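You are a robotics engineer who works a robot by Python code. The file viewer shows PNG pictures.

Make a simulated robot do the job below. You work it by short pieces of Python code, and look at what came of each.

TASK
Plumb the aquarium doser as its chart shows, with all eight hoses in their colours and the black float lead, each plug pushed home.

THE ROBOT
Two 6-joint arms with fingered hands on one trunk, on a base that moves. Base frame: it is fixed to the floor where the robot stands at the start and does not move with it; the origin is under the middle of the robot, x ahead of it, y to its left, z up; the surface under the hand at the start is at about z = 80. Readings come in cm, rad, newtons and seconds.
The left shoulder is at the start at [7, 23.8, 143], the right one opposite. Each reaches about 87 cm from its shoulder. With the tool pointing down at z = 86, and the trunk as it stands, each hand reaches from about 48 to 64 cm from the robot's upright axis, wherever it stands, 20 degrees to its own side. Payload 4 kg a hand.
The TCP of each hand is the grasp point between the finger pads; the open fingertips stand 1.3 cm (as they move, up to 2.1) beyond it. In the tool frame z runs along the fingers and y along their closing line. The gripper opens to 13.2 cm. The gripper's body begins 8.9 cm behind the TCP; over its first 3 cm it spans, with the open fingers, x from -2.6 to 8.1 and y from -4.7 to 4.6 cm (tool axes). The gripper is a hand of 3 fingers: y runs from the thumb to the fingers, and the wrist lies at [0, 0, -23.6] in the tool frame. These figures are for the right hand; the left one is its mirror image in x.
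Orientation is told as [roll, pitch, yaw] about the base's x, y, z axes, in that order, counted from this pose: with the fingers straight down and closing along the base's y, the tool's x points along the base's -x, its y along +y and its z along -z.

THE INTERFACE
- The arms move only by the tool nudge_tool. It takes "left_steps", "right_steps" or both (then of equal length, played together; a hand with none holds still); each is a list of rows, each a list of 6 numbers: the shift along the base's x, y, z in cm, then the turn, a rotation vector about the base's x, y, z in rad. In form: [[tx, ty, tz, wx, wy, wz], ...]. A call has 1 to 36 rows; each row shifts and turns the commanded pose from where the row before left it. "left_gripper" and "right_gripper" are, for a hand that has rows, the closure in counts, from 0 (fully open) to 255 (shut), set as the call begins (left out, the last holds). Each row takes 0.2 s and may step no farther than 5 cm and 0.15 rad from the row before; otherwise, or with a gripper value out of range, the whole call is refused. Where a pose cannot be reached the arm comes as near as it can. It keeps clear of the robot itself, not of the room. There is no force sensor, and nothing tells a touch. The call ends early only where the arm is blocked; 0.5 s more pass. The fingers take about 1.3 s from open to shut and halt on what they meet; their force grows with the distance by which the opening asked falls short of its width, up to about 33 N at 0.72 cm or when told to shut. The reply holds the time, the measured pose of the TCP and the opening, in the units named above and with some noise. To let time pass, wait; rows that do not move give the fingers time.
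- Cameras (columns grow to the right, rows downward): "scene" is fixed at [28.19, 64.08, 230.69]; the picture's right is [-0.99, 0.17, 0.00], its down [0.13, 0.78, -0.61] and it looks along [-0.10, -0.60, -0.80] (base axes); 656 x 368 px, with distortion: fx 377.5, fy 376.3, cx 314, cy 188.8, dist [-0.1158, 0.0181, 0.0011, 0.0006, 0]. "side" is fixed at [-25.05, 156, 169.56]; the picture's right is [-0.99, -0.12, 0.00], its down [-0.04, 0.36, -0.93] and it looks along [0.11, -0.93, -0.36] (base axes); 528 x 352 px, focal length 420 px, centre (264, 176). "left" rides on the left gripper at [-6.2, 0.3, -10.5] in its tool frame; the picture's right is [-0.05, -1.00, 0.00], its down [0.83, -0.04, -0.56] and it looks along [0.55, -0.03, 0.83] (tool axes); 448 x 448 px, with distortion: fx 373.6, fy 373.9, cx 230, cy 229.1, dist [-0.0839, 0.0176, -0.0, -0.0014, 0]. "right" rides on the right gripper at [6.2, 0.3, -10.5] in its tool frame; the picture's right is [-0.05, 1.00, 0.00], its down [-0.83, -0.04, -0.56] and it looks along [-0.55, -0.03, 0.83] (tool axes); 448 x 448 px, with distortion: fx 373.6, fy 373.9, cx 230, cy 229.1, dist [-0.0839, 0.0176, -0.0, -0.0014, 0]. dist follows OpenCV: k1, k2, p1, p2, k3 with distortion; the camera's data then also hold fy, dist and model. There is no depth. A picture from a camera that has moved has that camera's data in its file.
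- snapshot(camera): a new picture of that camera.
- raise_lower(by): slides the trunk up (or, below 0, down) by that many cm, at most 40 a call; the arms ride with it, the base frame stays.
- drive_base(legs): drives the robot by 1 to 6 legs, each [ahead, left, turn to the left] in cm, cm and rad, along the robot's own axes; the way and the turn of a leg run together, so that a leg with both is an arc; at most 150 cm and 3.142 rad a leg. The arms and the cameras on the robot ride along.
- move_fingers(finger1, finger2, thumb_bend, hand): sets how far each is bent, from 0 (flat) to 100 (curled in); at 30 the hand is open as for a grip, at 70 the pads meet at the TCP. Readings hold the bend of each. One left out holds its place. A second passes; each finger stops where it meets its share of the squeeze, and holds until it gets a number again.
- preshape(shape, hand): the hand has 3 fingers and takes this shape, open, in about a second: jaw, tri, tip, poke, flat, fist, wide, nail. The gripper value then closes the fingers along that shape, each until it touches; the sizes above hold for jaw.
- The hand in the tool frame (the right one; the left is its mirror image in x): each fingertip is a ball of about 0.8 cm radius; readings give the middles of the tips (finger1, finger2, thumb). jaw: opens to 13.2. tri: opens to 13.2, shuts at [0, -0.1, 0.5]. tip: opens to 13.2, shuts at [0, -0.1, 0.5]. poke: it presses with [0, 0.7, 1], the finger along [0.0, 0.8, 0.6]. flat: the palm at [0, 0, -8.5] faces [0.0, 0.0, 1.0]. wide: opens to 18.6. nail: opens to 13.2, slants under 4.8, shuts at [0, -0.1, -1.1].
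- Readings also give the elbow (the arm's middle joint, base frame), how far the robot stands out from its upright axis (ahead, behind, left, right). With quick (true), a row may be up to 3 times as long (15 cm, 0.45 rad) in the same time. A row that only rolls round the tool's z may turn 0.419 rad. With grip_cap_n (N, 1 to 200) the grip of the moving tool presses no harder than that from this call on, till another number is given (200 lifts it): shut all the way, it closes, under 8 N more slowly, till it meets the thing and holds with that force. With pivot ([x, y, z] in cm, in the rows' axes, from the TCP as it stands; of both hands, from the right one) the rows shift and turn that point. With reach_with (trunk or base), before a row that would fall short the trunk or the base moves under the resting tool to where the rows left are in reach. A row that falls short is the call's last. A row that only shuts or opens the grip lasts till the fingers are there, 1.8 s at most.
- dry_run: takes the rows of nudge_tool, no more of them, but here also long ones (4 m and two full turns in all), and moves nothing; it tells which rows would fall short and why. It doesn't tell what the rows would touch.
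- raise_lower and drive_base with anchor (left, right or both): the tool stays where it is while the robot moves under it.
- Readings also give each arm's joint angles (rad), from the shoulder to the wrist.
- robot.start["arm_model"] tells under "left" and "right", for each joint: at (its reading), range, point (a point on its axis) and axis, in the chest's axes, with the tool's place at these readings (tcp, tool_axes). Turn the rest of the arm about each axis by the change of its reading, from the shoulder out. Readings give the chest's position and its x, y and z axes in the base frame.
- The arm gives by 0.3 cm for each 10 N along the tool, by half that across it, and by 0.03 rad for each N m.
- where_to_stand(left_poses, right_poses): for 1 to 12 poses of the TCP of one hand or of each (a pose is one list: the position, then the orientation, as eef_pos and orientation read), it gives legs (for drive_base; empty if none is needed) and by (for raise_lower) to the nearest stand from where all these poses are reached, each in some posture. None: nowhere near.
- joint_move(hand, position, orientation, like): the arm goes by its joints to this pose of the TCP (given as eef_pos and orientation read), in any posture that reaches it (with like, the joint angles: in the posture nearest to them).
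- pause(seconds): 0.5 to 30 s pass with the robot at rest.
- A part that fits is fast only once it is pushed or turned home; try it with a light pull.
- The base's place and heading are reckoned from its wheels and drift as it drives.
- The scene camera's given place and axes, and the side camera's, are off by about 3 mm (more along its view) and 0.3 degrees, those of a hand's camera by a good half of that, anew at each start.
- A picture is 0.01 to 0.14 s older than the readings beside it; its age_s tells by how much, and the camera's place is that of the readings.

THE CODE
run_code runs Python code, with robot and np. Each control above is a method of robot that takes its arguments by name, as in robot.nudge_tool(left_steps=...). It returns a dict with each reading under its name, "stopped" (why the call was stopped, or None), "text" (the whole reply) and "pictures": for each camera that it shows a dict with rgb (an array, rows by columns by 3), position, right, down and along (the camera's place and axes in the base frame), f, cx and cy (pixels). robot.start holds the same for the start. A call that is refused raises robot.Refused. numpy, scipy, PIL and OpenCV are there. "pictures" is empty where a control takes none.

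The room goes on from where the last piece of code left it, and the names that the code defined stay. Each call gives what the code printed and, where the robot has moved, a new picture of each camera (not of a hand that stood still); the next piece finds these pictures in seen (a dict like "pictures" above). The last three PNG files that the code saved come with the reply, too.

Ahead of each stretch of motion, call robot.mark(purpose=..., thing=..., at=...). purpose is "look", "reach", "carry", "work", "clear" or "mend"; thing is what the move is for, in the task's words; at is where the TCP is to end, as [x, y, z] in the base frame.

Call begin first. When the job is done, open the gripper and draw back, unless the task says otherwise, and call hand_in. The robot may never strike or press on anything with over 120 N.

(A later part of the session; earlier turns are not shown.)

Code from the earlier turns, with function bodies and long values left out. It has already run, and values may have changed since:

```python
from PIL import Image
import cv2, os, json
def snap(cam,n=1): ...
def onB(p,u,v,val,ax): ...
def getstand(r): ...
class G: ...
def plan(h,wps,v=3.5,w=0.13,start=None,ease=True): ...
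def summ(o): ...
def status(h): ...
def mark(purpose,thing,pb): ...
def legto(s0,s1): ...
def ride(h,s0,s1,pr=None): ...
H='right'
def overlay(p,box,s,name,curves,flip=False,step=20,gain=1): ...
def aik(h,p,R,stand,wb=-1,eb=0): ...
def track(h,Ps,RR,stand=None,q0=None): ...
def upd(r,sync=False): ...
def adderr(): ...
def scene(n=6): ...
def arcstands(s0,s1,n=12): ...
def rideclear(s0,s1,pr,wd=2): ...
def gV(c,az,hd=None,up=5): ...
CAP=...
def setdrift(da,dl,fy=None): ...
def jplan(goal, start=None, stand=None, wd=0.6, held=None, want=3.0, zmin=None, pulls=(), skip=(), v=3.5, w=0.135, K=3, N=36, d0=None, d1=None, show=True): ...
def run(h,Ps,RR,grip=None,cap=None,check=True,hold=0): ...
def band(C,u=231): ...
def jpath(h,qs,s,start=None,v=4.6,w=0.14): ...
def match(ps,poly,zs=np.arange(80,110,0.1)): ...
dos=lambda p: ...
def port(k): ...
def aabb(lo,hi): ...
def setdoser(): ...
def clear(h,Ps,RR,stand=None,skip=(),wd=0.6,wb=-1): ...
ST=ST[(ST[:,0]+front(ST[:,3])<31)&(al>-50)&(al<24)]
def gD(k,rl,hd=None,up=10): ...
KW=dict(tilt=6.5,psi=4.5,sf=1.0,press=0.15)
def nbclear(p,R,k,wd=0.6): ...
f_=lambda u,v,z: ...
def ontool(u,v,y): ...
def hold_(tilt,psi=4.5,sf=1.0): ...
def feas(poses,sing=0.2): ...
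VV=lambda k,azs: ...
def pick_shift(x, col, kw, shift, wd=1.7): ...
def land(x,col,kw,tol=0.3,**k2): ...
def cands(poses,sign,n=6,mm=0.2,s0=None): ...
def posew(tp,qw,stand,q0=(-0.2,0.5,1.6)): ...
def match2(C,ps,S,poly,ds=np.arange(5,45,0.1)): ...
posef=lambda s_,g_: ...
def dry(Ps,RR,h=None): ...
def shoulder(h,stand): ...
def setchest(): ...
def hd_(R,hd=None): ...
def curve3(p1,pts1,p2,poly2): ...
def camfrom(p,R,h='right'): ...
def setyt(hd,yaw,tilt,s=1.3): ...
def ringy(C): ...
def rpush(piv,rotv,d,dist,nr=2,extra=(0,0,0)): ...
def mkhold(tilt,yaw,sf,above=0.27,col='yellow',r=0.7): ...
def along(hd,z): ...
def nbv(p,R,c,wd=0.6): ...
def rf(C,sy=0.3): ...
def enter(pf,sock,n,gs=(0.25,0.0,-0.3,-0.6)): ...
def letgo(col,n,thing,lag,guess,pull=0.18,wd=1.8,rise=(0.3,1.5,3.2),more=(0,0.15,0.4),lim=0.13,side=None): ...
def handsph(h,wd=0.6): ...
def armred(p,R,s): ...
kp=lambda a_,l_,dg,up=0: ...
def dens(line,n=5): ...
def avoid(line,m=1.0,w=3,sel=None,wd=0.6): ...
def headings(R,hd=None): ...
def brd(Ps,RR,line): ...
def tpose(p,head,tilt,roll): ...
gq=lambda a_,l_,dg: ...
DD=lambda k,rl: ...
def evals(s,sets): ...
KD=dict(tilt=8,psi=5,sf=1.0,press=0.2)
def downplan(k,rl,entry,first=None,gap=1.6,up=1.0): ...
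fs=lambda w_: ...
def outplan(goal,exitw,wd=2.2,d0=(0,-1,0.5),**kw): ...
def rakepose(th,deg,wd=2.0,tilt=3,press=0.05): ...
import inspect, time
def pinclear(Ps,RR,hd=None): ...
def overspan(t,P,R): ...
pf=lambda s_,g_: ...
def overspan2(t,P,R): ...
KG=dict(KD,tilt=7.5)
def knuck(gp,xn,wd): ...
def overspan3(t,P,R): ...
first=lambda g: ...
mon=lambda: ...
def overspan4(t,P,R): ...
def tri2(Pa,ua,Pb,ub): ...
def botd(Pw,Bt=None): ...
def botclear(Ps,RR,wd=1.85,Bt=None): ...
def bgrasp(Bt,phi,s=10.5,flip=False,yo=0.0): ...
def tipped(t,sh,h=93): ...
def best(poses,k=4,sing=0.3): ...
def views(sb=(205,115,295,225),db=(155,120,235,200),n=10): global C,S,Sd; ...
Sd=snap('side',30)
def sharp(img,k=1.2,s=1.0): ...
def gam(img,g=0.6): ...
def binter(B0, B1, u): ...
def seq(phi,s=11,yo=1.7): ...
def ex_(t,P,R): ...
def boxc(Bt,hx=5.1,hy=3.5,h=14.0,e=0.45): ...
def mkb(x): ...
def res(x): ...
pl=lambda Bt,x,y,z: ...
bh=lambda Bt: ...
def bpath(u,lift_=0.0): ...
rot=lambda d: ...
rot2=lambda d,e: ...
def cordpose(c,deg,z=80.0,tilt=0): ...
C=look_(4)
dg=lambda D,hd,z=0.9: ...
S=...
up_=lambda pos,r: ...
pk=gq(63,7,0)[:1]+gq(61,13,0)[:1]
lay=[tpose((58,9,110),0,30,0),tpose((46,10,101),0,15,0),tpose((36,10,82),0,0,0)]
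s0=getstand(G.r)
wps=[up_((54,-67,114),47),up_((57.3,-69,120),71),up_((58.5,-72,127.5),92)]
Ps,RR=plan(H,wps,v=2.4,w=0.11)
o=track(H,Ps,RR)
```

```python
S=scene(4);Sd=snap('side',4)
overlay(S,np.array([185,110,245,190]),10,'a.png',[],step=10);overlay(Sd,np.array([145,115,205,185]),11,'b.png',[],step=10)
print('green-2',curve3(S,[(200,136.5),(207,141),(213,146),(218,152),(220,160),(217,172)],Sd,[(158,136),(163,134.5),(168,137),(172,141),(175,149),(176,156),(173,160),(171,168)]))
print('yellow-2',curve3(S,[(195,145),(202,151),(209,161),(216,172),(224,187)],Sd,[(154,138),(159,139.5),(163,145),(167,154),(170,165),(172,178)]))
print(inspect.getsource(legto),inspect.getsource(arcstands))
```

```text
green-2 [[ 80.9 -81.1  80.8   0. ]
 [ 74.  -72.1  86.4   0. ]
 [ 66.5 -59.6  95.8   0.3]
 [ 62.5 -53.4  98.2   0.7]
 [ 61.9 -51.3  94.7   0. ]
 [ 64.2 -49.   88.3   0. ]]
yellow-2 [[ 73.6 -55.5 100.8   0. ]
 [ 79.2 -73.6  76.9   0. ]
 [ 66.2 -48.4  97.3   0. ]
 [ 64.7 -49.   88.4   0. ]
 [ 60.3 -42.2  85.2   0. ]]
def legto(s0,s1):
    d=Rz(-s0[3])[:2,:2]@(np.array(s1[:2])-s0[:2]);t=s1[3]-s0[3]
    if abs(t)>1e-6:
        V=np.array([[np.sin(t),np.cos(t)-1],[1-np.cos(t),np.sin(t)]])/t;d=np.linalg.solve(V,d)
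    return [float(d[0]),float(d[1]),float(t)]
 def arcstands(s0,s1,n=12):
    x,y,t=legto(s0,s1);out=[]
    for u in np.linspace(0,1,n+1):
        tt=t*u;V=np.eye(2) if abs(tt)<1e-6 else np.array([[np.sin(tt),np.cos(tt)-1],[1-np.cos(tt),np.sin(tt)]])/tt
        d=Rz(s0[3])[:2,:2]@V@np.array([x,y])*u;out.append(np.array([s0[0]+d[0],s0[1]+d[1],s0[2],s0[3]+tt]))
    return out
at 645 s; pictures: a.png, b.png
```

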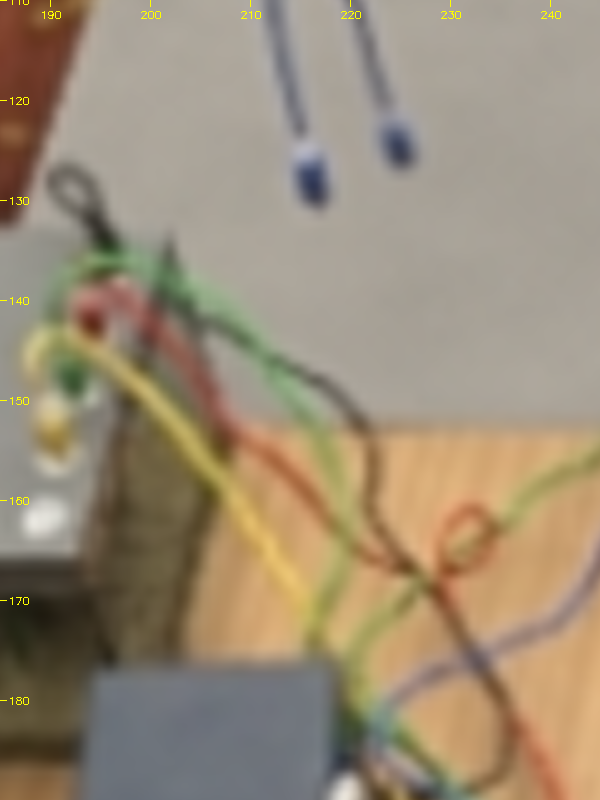

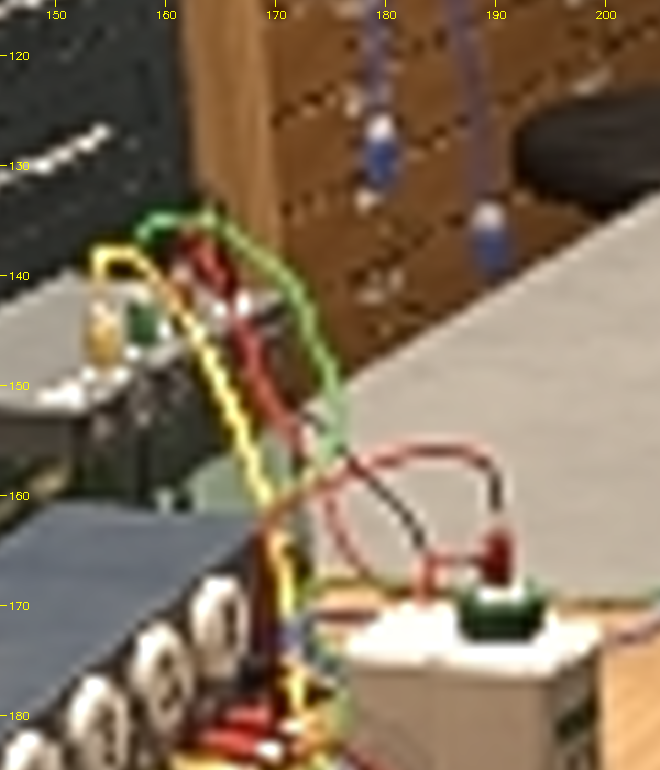

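```python
Fp=tri2(S,(216,128),Sd,(179.3,129))[0];Bp=tri2(S,(224.7,124),Sd,(189,137))[0];print(Fp,Bp)
s0=getstand(G.r);sa=np.array([-11,-42,s0[2],0.72]);sb=np.array([-8,-22,s0[2],1.1]);s1=np.array([-1,-17,s0[2],1.3])
print([np.abs(ST-s_).sum(1).min().round(1) for s_ in (np.array([-10,-43,149,0.7]),np.array([-8,-22,149,1.1]))])
p,R=G.cmd[H];lane=[]
for a_,b_ in ((s0,sa),(sa,sb),(sb,s1)):
    for s_ in arcstands(a_,b_,4)[1:]: lane.append(np.r_[ride(H,s0,s_,(p+[2.5,-1,0],R))[0][:2],ride('left',s0,s_,G.cmd['left'])[0][:2]])
print(np.round(lane).T)
```

```text
[ 62.73 -59.36 108.14] [ 61.83 -69.5  100.87]
[np.float64(0.0), np.float64(0.0)]
[[ 60.  59.  57.  56.  57.  58.  58.  57.  57.  58.  58.  59.]
 [-67. -61. -55. -49. -38. -27. -15.  -4.   0.   5.   9.  14.]
 [-12. -16. -19. -22. -26. -29. -34. -38. -38. -39. -39. -39.]
 [ -1.   3.   7.  10.  14.  17.  20.  22.  22.  22.  21.  21.]]
at 645 s; pictures: none, as the robot has not moved
```

```python
sa=np.array([-10,-42,s0[2],0.73]);legs=[legto(s0,sa),legto(sa,s1)];print(legs)
print([np.round(ride(H,s0,s_,(p+[2.5,-1,0],R))[0][:2]).tolist() for s_ in arcstands(s0,sa,4)+arcstands(sa,s1,8)])
r=robot.drive_base(legs=legs);G.off=np.zeros(3);upd(r,True);G.errs=[np.zeros(3)];print(r['stopped'],getstand(r));setchest();status(H)
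views(sb=(185,190,300,335),db=(60,95,180,255),n=2)
```

```text
[[5.468632503305632, 16.12242008813142, 0.129], [26.34073549056934, 5.620958611324343, 0.5700000000000001]]
[[61.0, -73.0], [60.0, -67.0], [59.0, -61.0], [58.0, -55.0], [57.0, -48.0], [57.0, -48.0], [59.0, -41.0], [61.0, -33.0], [62.0, -25.0], [62.0, -18.0], [62.0, -10.0], [62.0, -2.0], [60.0, 6.0], [59.0, 14.0]]
None [  0.02 -16.64 149.14   1.29]
t=652.3 right [ 57.17  12.73 127.58] err [0. 0. 0.] [0.0, 0.0, 0.0] w 0.0 q [-0.64  0.85  2.38 -0.98 -1.17 -1.46] tips [[1.18, 0.37, -1.09], [-1.21, 0.29, -1.0], [0.04, -0.79, -1.13]]
at 654 s; pictures: scene, right, left, side, a.png, b.png
```

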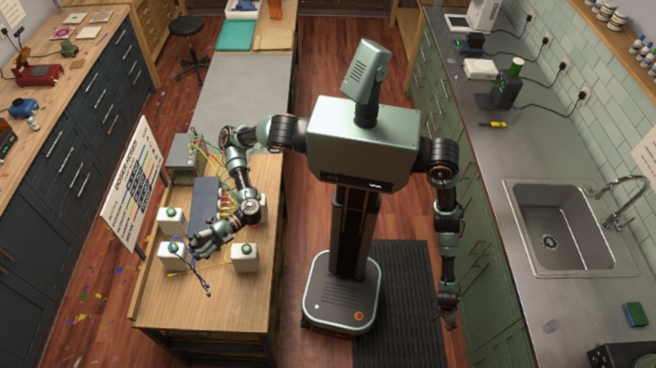

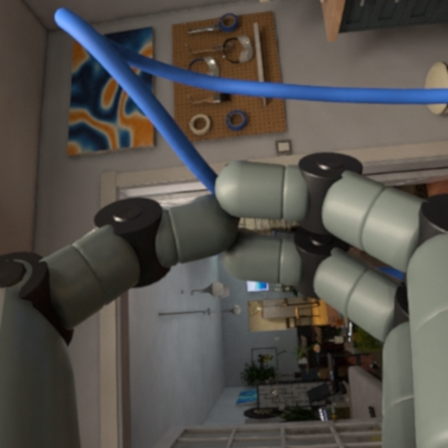

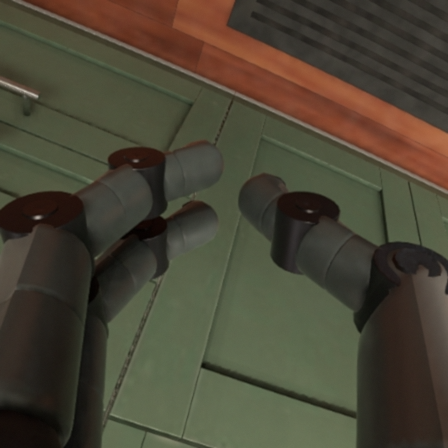

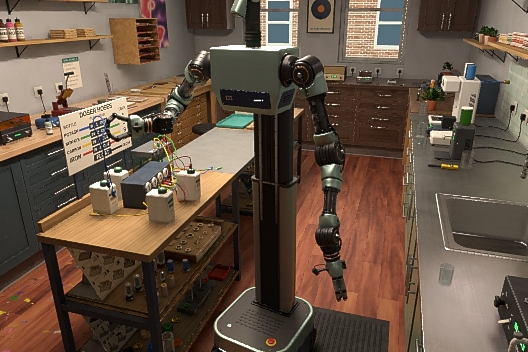

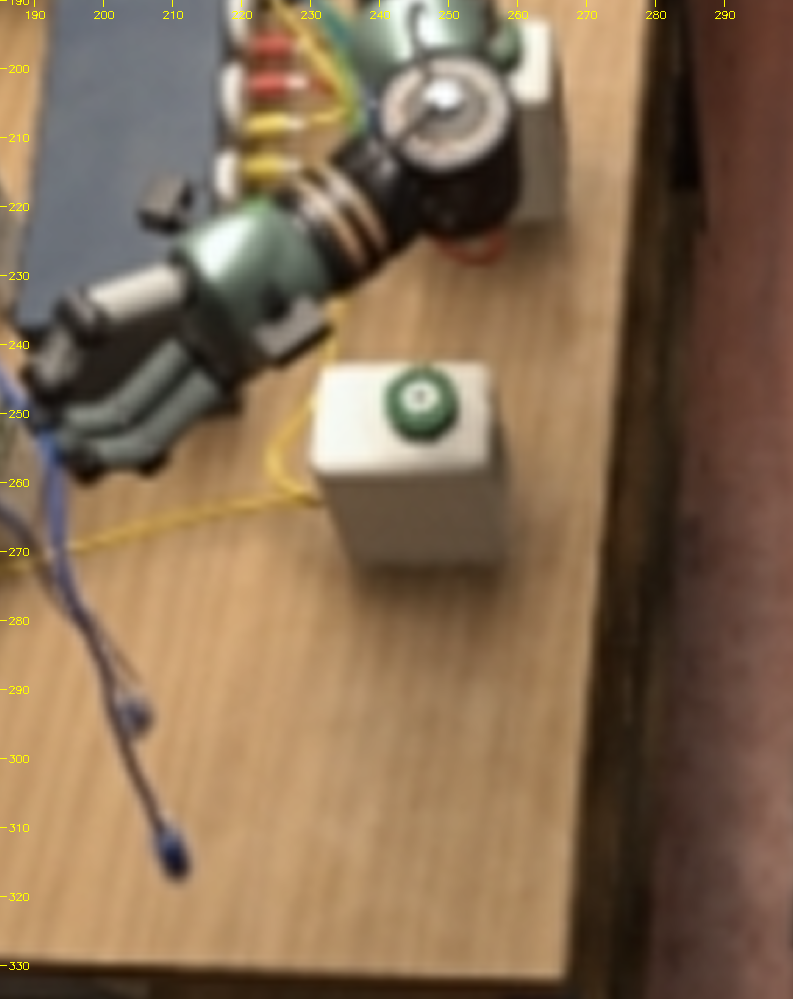

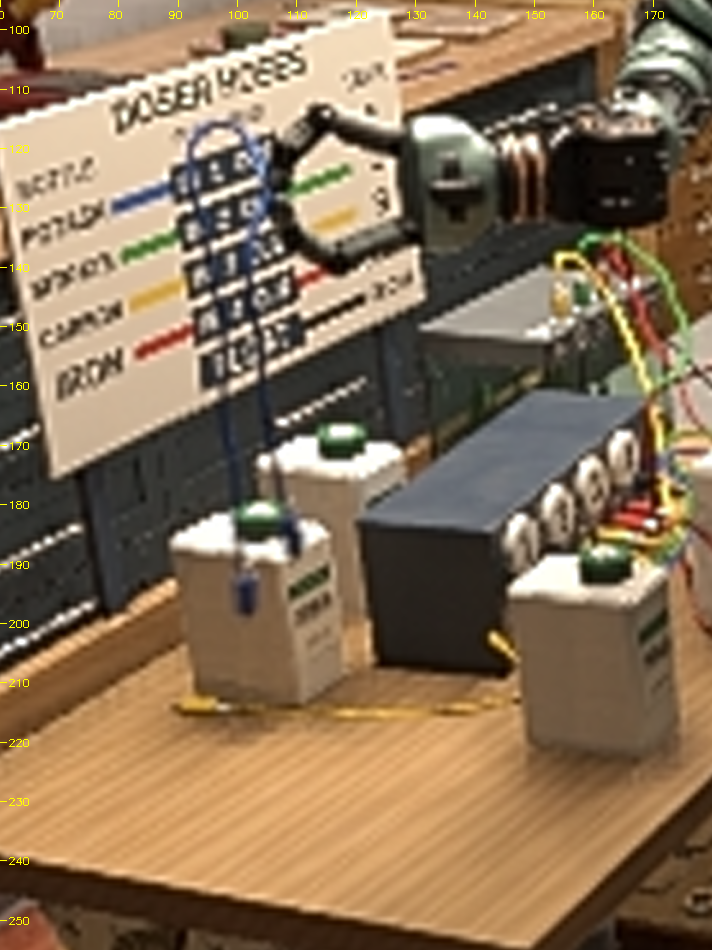

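```python
p,R=G.cmd[H];tp=p+R@[0,0,-1.1];m=tri2(S,(191.5,250),Sd,(106,128));print(tp,m,onB(S,191.5,250,tp[2],2))
wr=p+R@[0,0,-23.6];print(wr,onB(S,249.3,204,wr[2]+4.2,2))
so=np.array([0,-2.0,0])
wps=[tpose((57.5,9,118),62,12,-52),tpose((57.5,6,111.5),12,22,-16)]
for w_ in wps: print(w_[1][:,2].round(2),aik(H,w_[0],w_[1],getstand(G.r),-1)[:2])
print(R[:,2],headings(R,dict(d=np.array([-1.,0,0]))))
```

```text
[ 56.33  12.02 127.54] (array([ 53.95,  14.69, 127.83]), np.float64(0.1847215622445444)) [ 53.98  14.48 127.54]
[ 39.17  -2.51 126.77] [ 37.15  -0.71 130.97]
[-0.58  0.55 -0.6 ] (array([-0.57,  1.57,  1.57,  2.72, -0.89, -2.  ]), np.float64(-1.0))
[ 0.31  0.33 -0.89] (array([-0.65,  1.57,  2.27,  0.57, -1.03,  0.64]), np.float64(-1.0))
[0.76 0.65 0.03] 130.40519417177535
at 654 s; pictures: none, as the robot has not moved
```

```python
so=np.array([2.0,-2.2,0]);setdrift(2.2,-2.1)
goal=tpose((59,8,111.5),0,27,3);print(aik(H,goal[0],goal[1],getstand(G.r),-1)[:2])
def ex_(t,P,R): return np.r_[np.clip(np.abs(P[:,0]-58.5)-2,0,None),np.clip(np.abs(P[:,1]-10)-3.5,0,None),np.clip(111-P[:,2],0,None),np.clip(-R[:,2,0]-0.5,0,None)*20]
Ps,RR=jplan(goal,extra=ex_,v=2.5,w=0.115);print(np.round(RR[::2,:,2],2).tolist());print(np.round(-RR[::2,:,0],2).tolist())
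```

```text
(array([-0.07,  0.77,  2.08,  0.3 , -1.91, -0.1 ]), np.float64(0.09909653027902587))
rows 21 minmargin 0.10@18 maxstep 0.12 endq [-0.07  0.77  2.08  0.3  -1.91 -0.1 ] elbowz 123 {} rot 128 of 124 
   [[58, 12, 127], [58, 11, 125], [59, 10, 123], [60, 10, 122], [60, 9, 120], [60, 8, 118], [60, 8, 116], [60, 8, 114], [60, 8, 113], [60, 8, 112], [59, 8, 112]]
[[0.79, 0.62, 0.01], [0.85, 0.52, -0.1], [0.88, 0.42, -0.23], [0.88, 0.31, -0.36], [0.85, 0.19, -0.49], [0.78, 0.1, -0.62], [0.7, 0.03, -0.72], [0.62, -0.01, -0.79], [0.55, -0.03, -0.84], [0.49, -0.04, -0.87], [0.45, -0.05, -0.89]]
[[-0.61, 0.78, 0.11], [-0.48, 0.84, 0.26], [-0.31, 0.87, 0.38], [-0.12, 0.88, 0.45], [0.09, 0.87, 0.49], [0.29, 0.82, 0.5], [0.49, 0.72, 0.5], [0.65, 0.57, 0.5], [0.78, 0.39, 0.5], [0.86, 0.18, 0.48], [0.89, 0.02, 0.45]]
at 654 s; pictures: none, as the robot has not moved
```

```python
goal=tpose((59,8,112.5),0,30,3)
Ps,RR=jplan(goal,extra=ex_,v=2.5,w=0.115,show=False);o=track(H,Ps,RR);print(summ(o))
if dry(Ps,RR):
    run(H,Ps,RR);status(H);adderr();views(sb=(160,205,275,335),db=(70,130,190,260),n=2)
```

```text
rows 21 minmargin 0.07@18 maxstep 0.12 endq [-0.07  0.74  2.11  0.22 -1.94 -0.13] elbowz 123
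t=662.8 right [ 58.94   8.12 112.6 ] err [-0.06  0.12  0.1 ] [-0.004, 0.013, -0.001] w 0.0 q [-0.07  0.77  2.1   0.25 -1.94 -0.11] tips [[1.18, 0.37, -1.09], [-1.21, 0.29, -1.0], [0.01, -0.67, -1.12]]
at 664 s; pictures: scene, right, side, a.png, b.png
```

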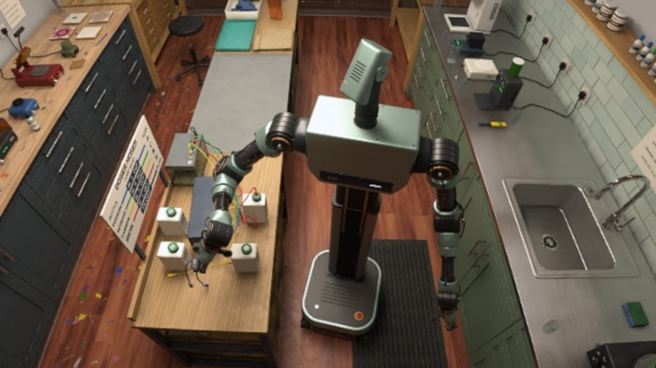

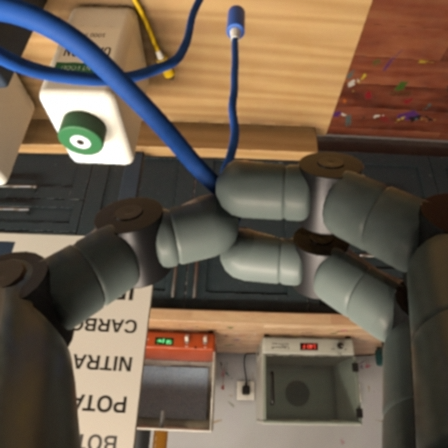

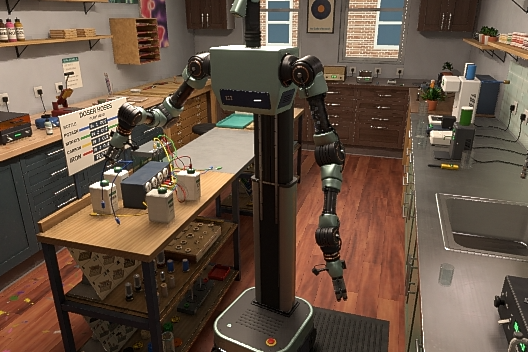

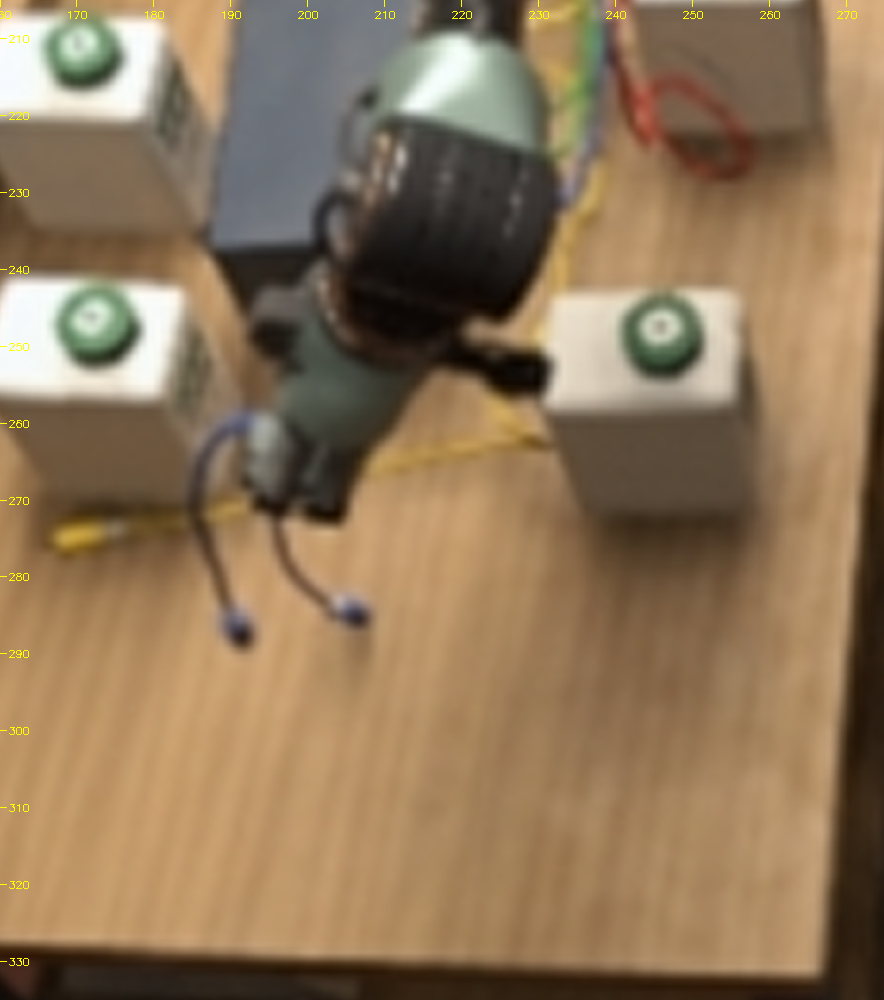

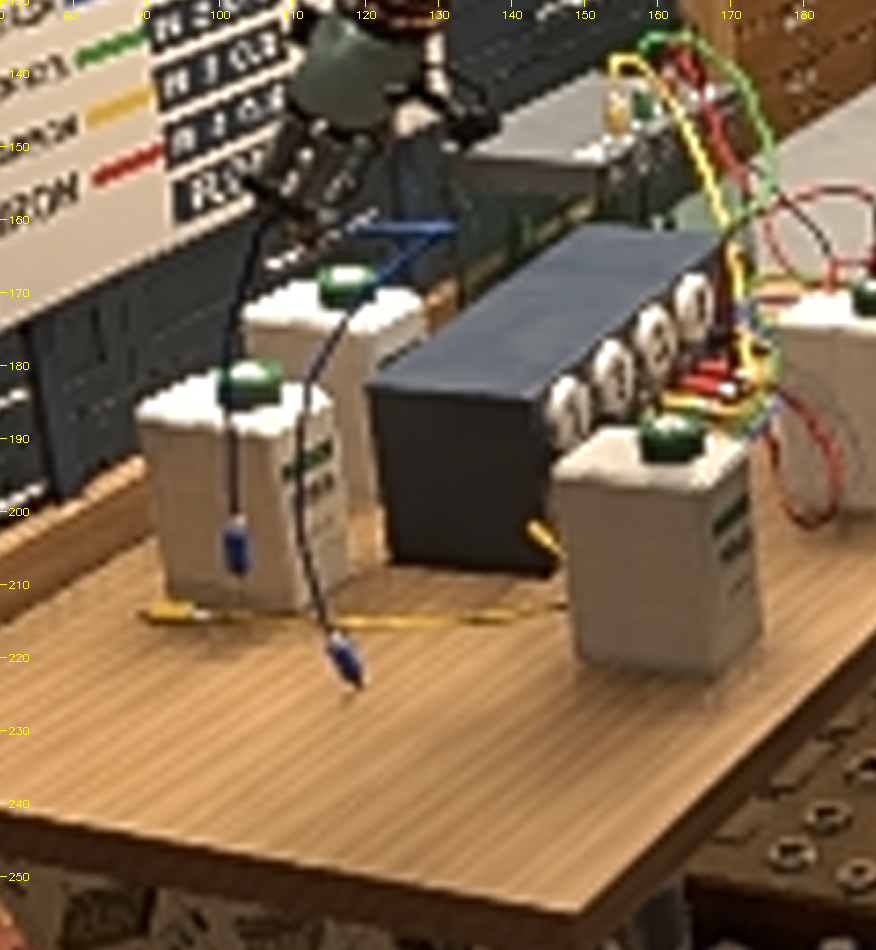

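```python
print('B',tri2(S,(206,284.7),Sd,(117.3,220.5)),'F',tri2(S,(191,287),Sd,(102.3,204.5)),'carbon cap by hand cam',onB(C,80,142,96.3,2),CAP['CARBON'],'yellow nose',onB(C,169,73,80.7,2))
wps=[tpose((64.5,7,113),0,40,3),tpose((64.5,7,110),0,36,3),tpose((57,10.5,107),-4,28,2),tpose((49.5,13.5,101.5),-6,18,1)]
Ps,RR=plan(H,wps,v=2.0,w=0.1);o=track(H,Ps,RR);print(summ(o));print(np.c_[Ps,[a[0] for a in o],[a[1] for a in o]].round(2)[::2])
if min(a[1] for a in o)>0.04 and dry(Ps,RR):
    run(H,Ps,RR);status(H);views(sb=(160,205,275,335),db=(70,130,190,260),n=2)
```

```text
B (array([61. ,  7.2, 82.6]), np.float64(0.2316055731236136)) F (array([63.71, 12.26, 92.4 ]), np.float64(0.5002480962095538)) carbon cap by hand cam [75.18 -7.41 96.3 ] [74.5 -4.3 96.3] yellow nose [80.88 -1.63 80.7 ]
rows 15 minmargin 0.11@0 maxstep 0.10 endq [ 0.02  0.24  1.85 -0.08 -1.83 -0.21] elbowz 118
[[ 60.66   7.7  112.73  -0.08   0.79   2.09   0.23  -1.9   -0.11   0.11]
 [ 64.4    7.02 113.    -0.13   0.86   2.06   0.16  -1.81  -0.09   0.2 ]
 [ 64.49   7.   109.88  -0.14   0.82   1.98   0.17  -1.74  -0.1    0.27]
 [ 61.95   8.22 108.44  -0.08   0.69   1.96   0.12  -1.79  -0.14   0.22]
 [ 57.72  10.18 107.32  -0.02   0.51   1.96  -0.01  -1.87  -0.2    0.14]
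 [ 54.55  11.53 105.55   0.01   0.39   1.93  -0.05  -1.87  -0.22   0.13]
 [ 51.57  12.73 103.33   0.02   0.3    1.89  -0.08  -1.85  -0.22   0.15]
 [ 49.5   13.5  101.5    0.02   0.24   1.85  -0.08  -1.83  -0.21   0.18]]
t=667.4 right [ 49.65  13.31 101.51] err [ 0.15 -0.19  0.01] [-0.01, 0.007, -0.001] w 0.0 q [ 0.02  0.26  1.84 -0.06 -1.83 -0.2 ] tips [[1.18, 0.37, -1.09], [-1.21, 0.29, -1.0], [0.01, -0.67, -1.12]]
at 668 s; pictures: scene, right, side, a.png, b.png
```

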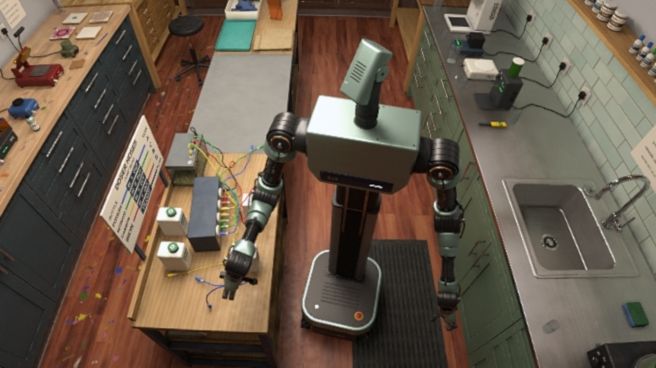

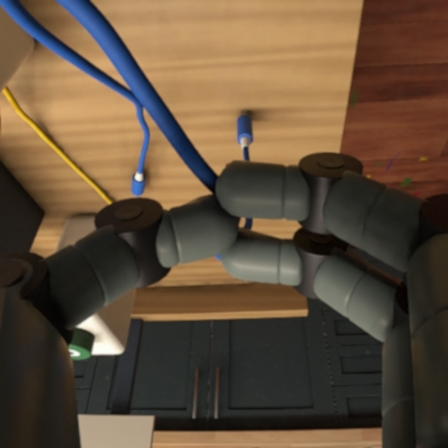

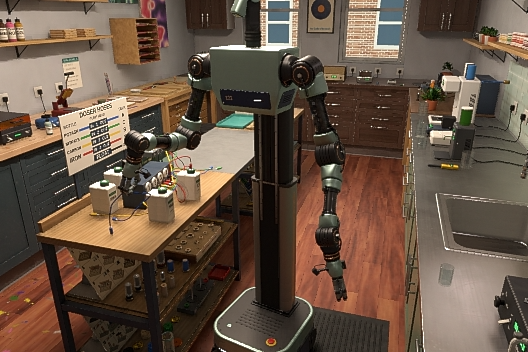

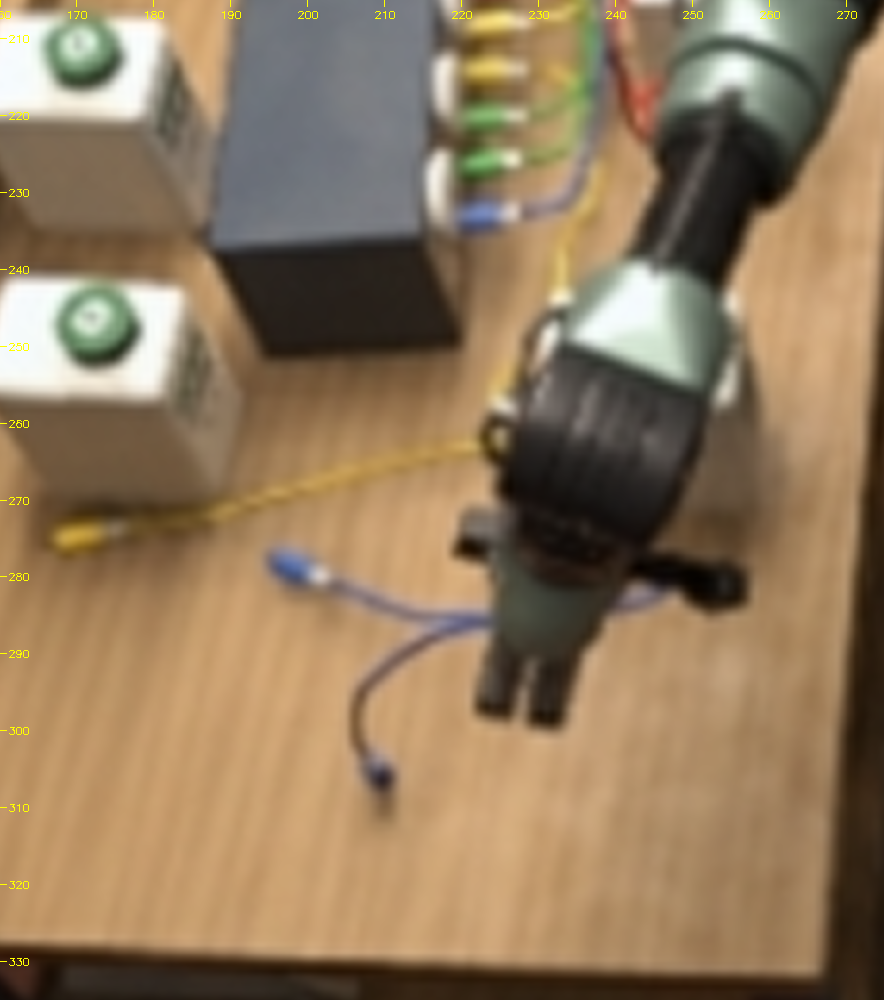

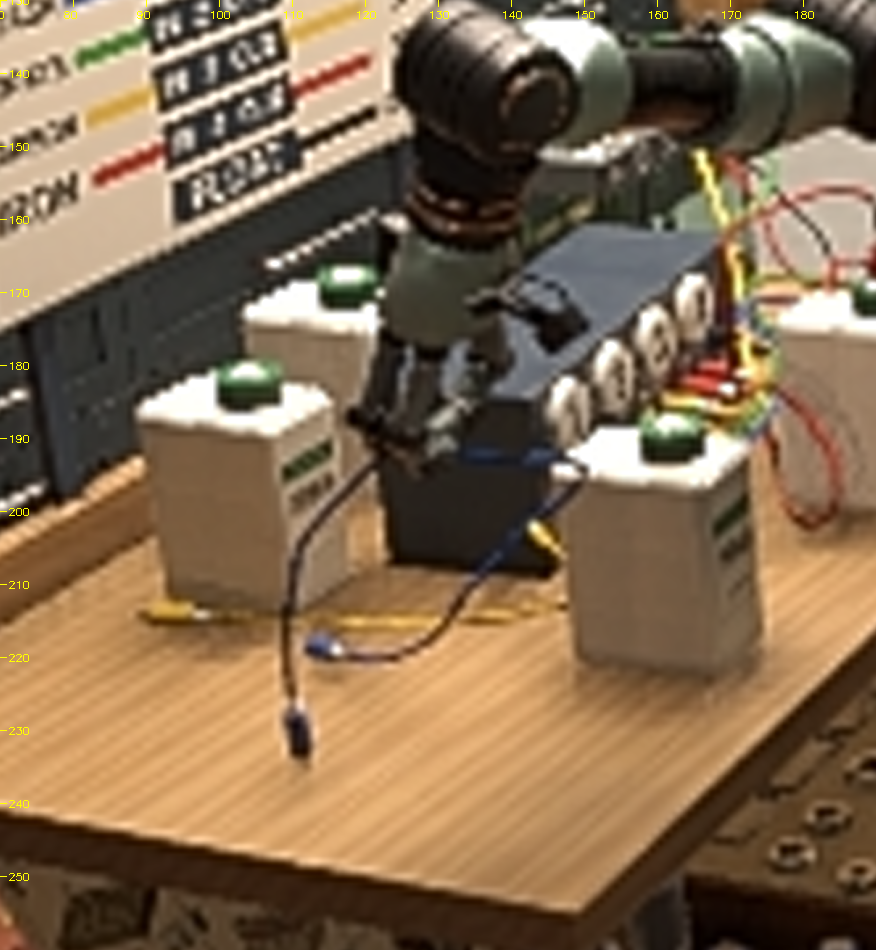

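```python
import inspect
views((230,100,380,270),(140,110,300,230))
status(H)
```

```text
t=667.4 right [ 49.65  13.31 101.51] err [ 0.15 -0.19  0.01] [-0.01, 0.007, -0.001] w 0.0 q [ 0.02  0.26  1.84 -0.06 -1.83 -0.2 ] tips [[1.18, 0.37, -1.09], [-1.21, 0.29, -1.0], [0.01, -0.67, -1.12]]
at 668 s; pictures: a.png, b.png
```

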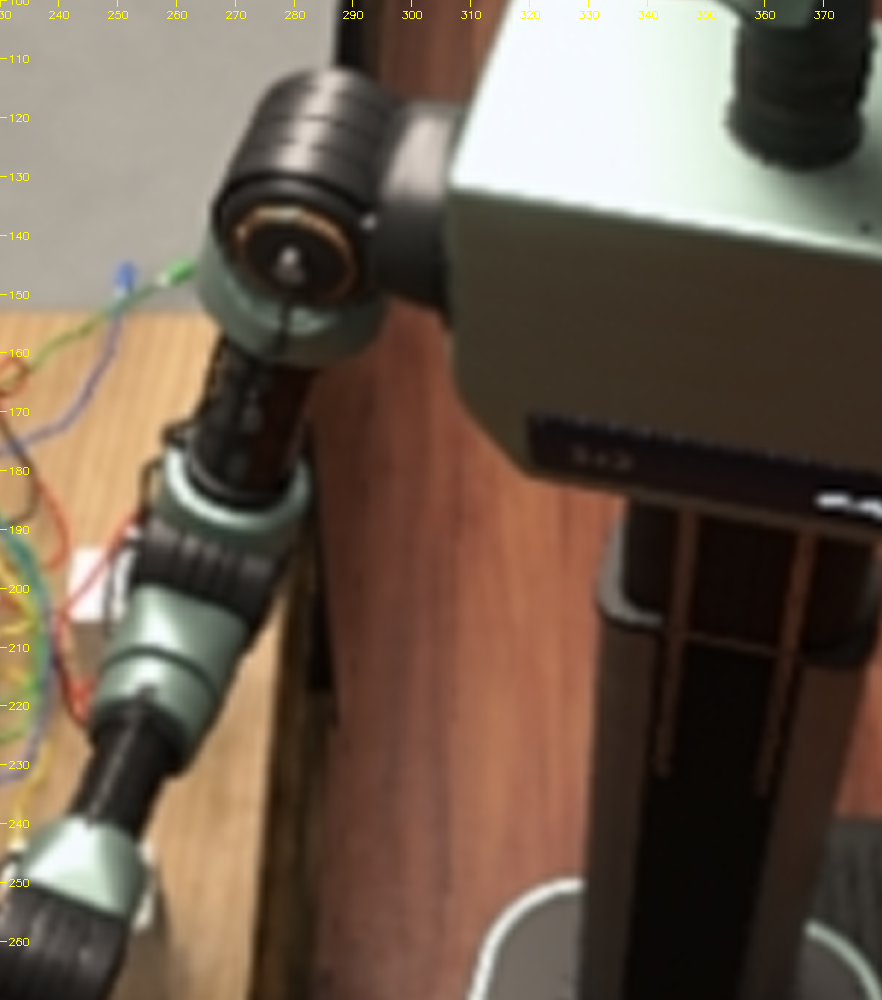

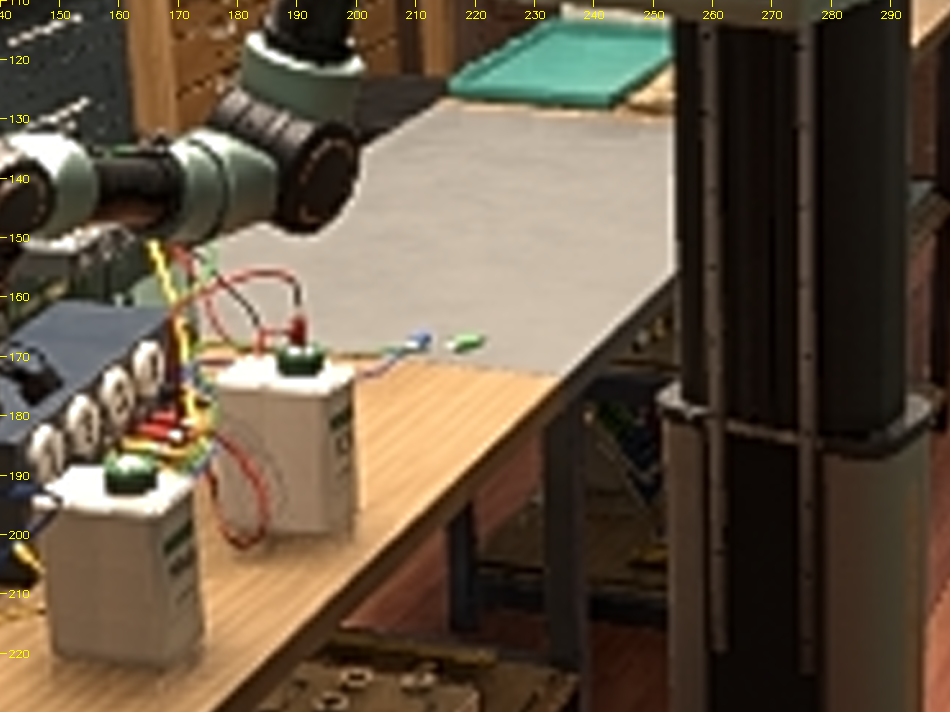

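```python
views((140,170,300,330),(70,130,210,260))
Image.fromarray(cv2.resize(C['rgb'],(896,896),interpolation=cv2.INTER_CUBIC)).save('c.png')
```

```text
at 668 s; pictures: a.png, b.png, c.png
```

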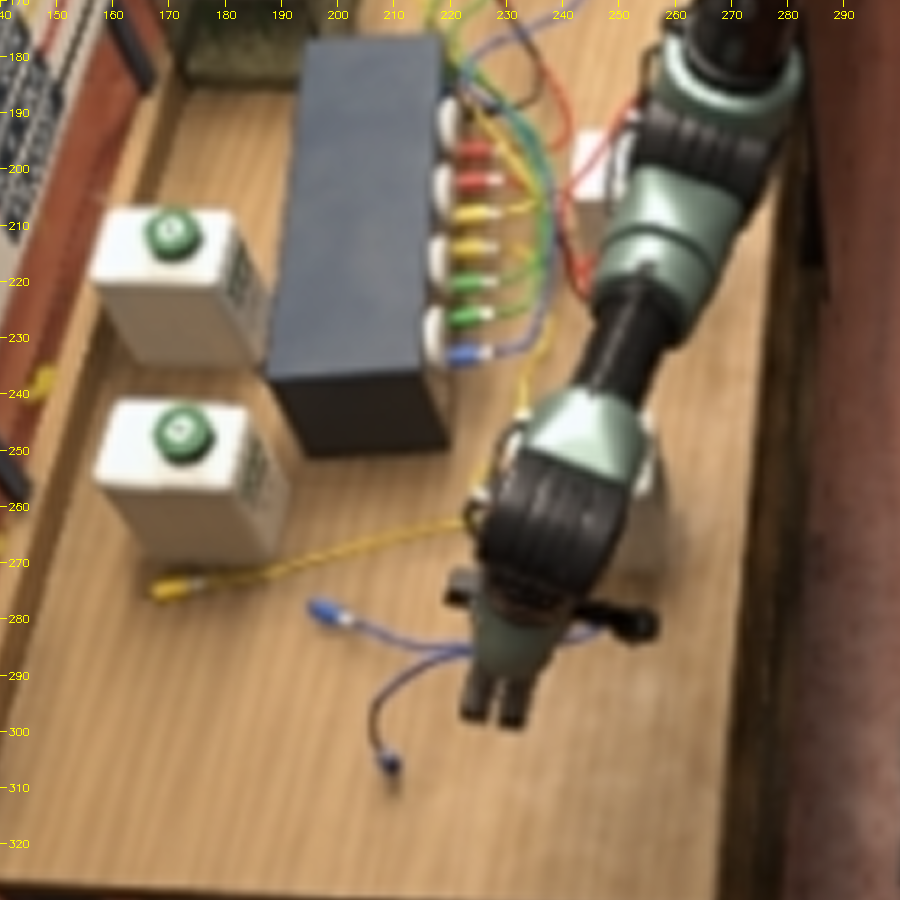

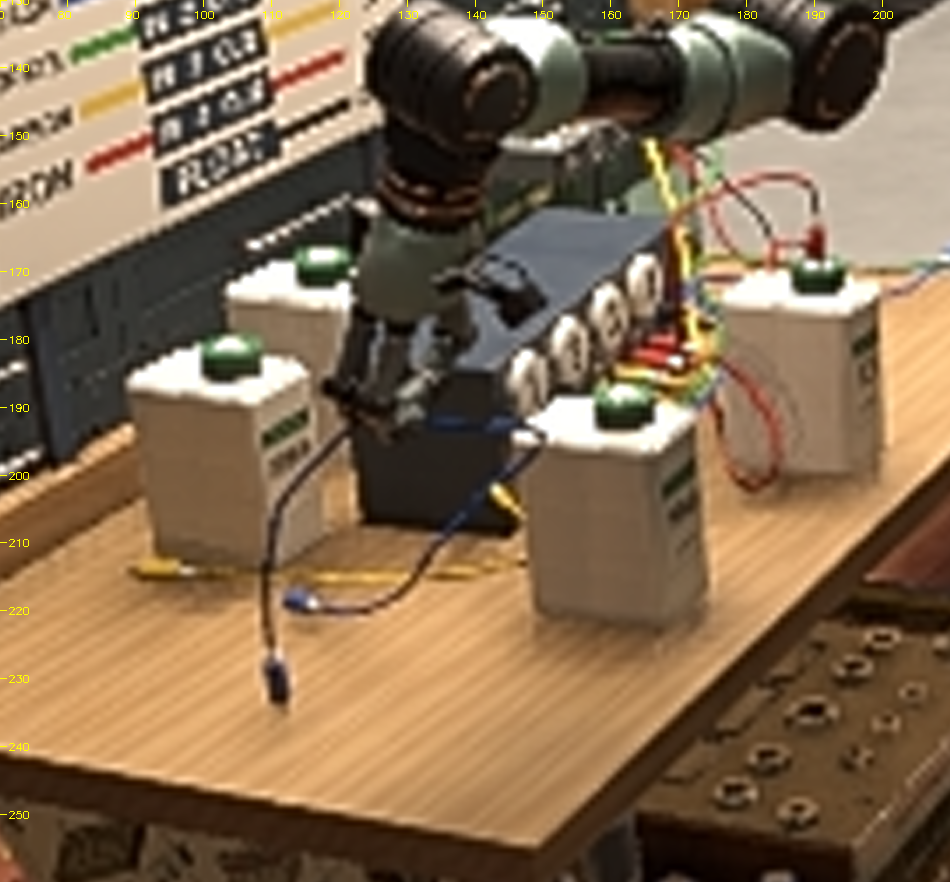

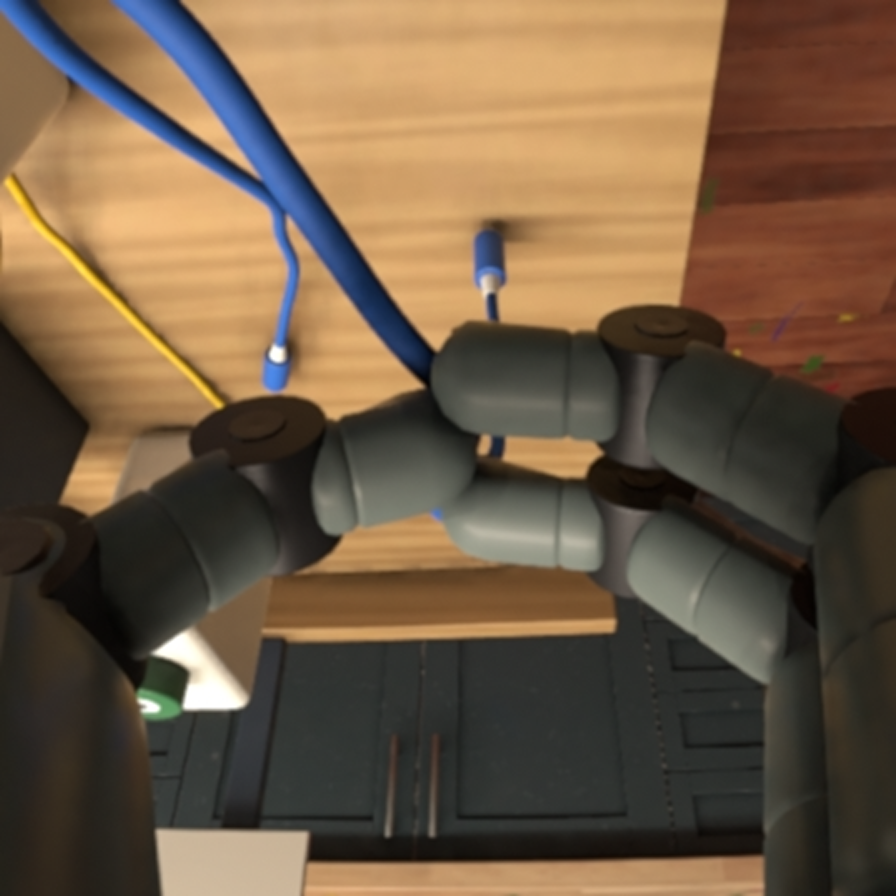

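```python
wps=[tpose((48,13.7,99.8),-6,18,0),tpose((43.5,14.3,94.5),-6,15,0),tpose((40,14.8,87.5),-6,10,0)]
Ps,RR=plan(H,wps,v=2.0,w=0.08);print(len(Ps),summ(track(H,Ps,RR)),dry(Ps,RR))
mark('carry','blue hose',(39,15,81))
run(H,Ps,RR);status(H)
views((140,170,300,330),(70,130,210,260))
```

```text
10 rows 10 minmargin 0.21@0 maxstep 0.06 endq [-0.02  0.01  1.49 -0.18 -1.44 -0.16] elbowz 117 True
t=670.0 right [40.13 14.72 87.41] err [ 0.13 -0.08 -0.09] [-0.008, 0.009, -0.003] w 0.0 q [-0.01  0.02  1.49 -0.15 -1.46 -0.16] tips [[1.18, 0.37, -1.09], [-1.21, 0.29, -1.0], [0.01, -0.67, -1.12]]
at 670 s; pictures: scene, right, side, a.png, b.png
```

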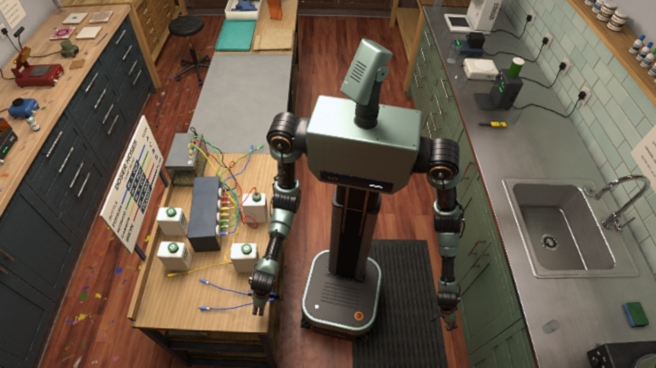

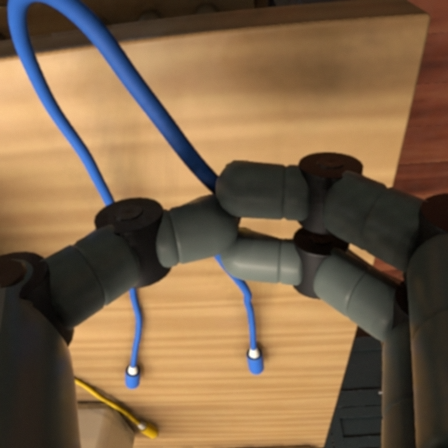

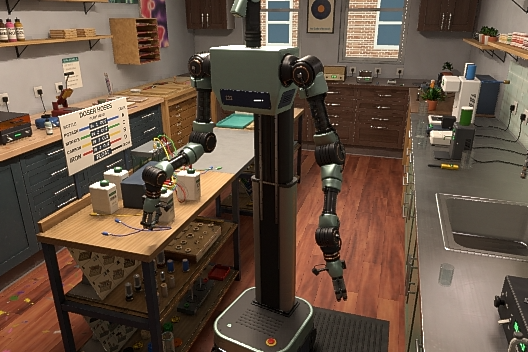

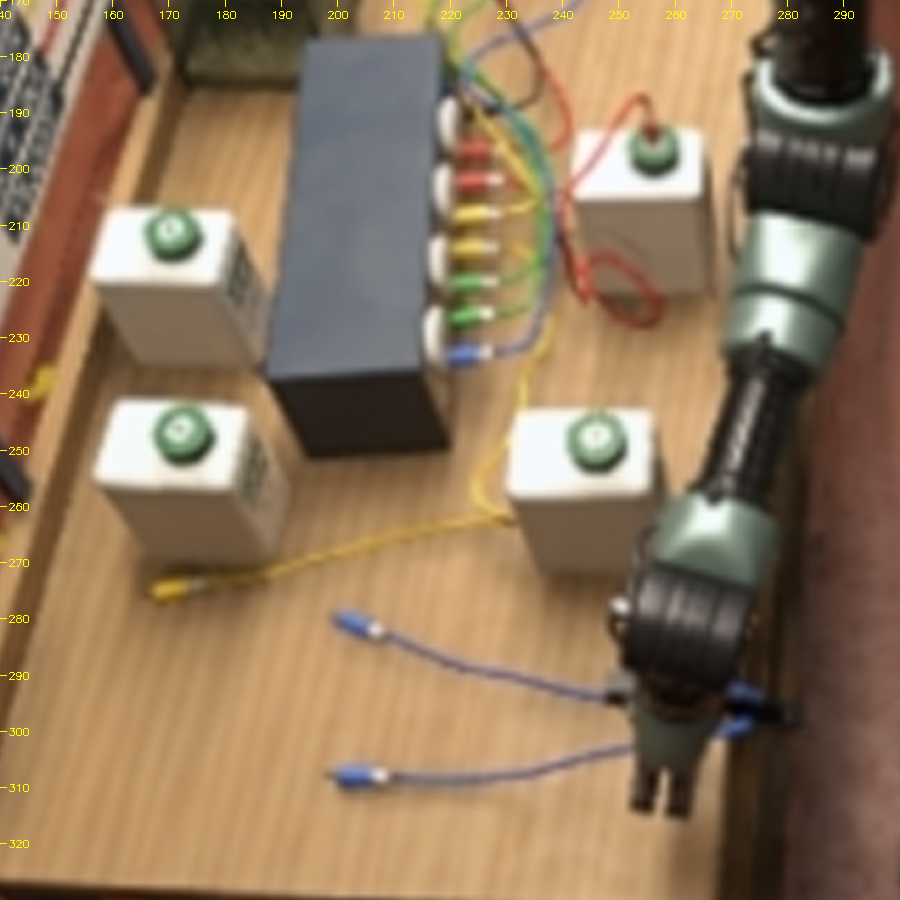

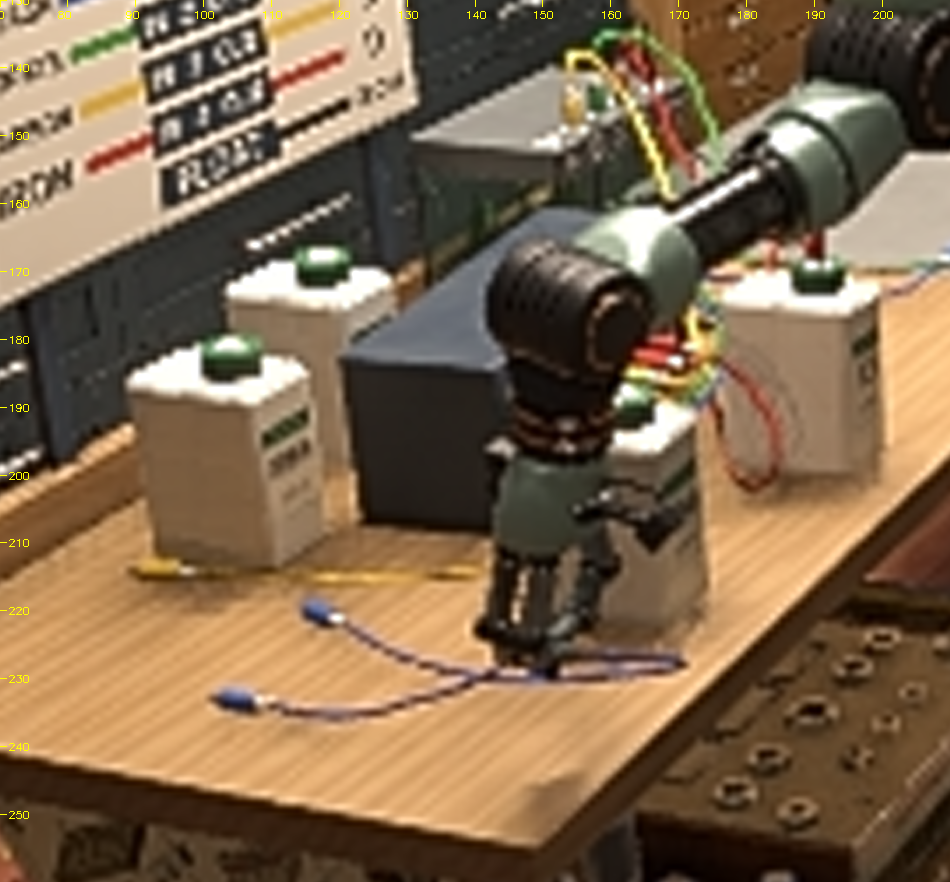

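```python
wps=[tpose((39.6,14.8,81.2),-6,5,0)]
Ps,RR=plan(H,wps,v=2.0,w=0.08);print(len(Ps),summ(track(H,Ps,RR)),dry(Ps,RR))
run(H,Ps,RR);status(H)
mark('clear','blue hose',(42,14,87))
print(KD,KW,KG)
views((140,170,300,330),(70,130,210,260))
```

```text
5 rows 5 minmargin 0.41@0 maxstep 0.07 endq [ 0.05  0.04  1.22 -0.06 -1.25 -0.16] elbowz 117 True
t=671.5 right [39.65 14.78 81.12] err [ 0.05 -0.02 -0.08] [-0.002, 0.007, -0.007] w 0.0 q [ 0.05  0.05  1.22 -0.04 -1.25 -0.16] tips [[1.18, 0.37, -1.09], [-1.21, 0.29, -1.0], [0.01, -0.67, -1.12]]
{'tilt': 8, 'psi': 5, 'sf': 1.0, 'press': 0.2} {'tilt': 6.5, 'psi': 4.5, 'sf': 1.0, 'press': 0.15} {'tilt': 7.5, 'psi': 5, 'sf': 1.0, 'press': 0.2}
at 671 s; pictures: scene, right, side, a.png, b.png
```

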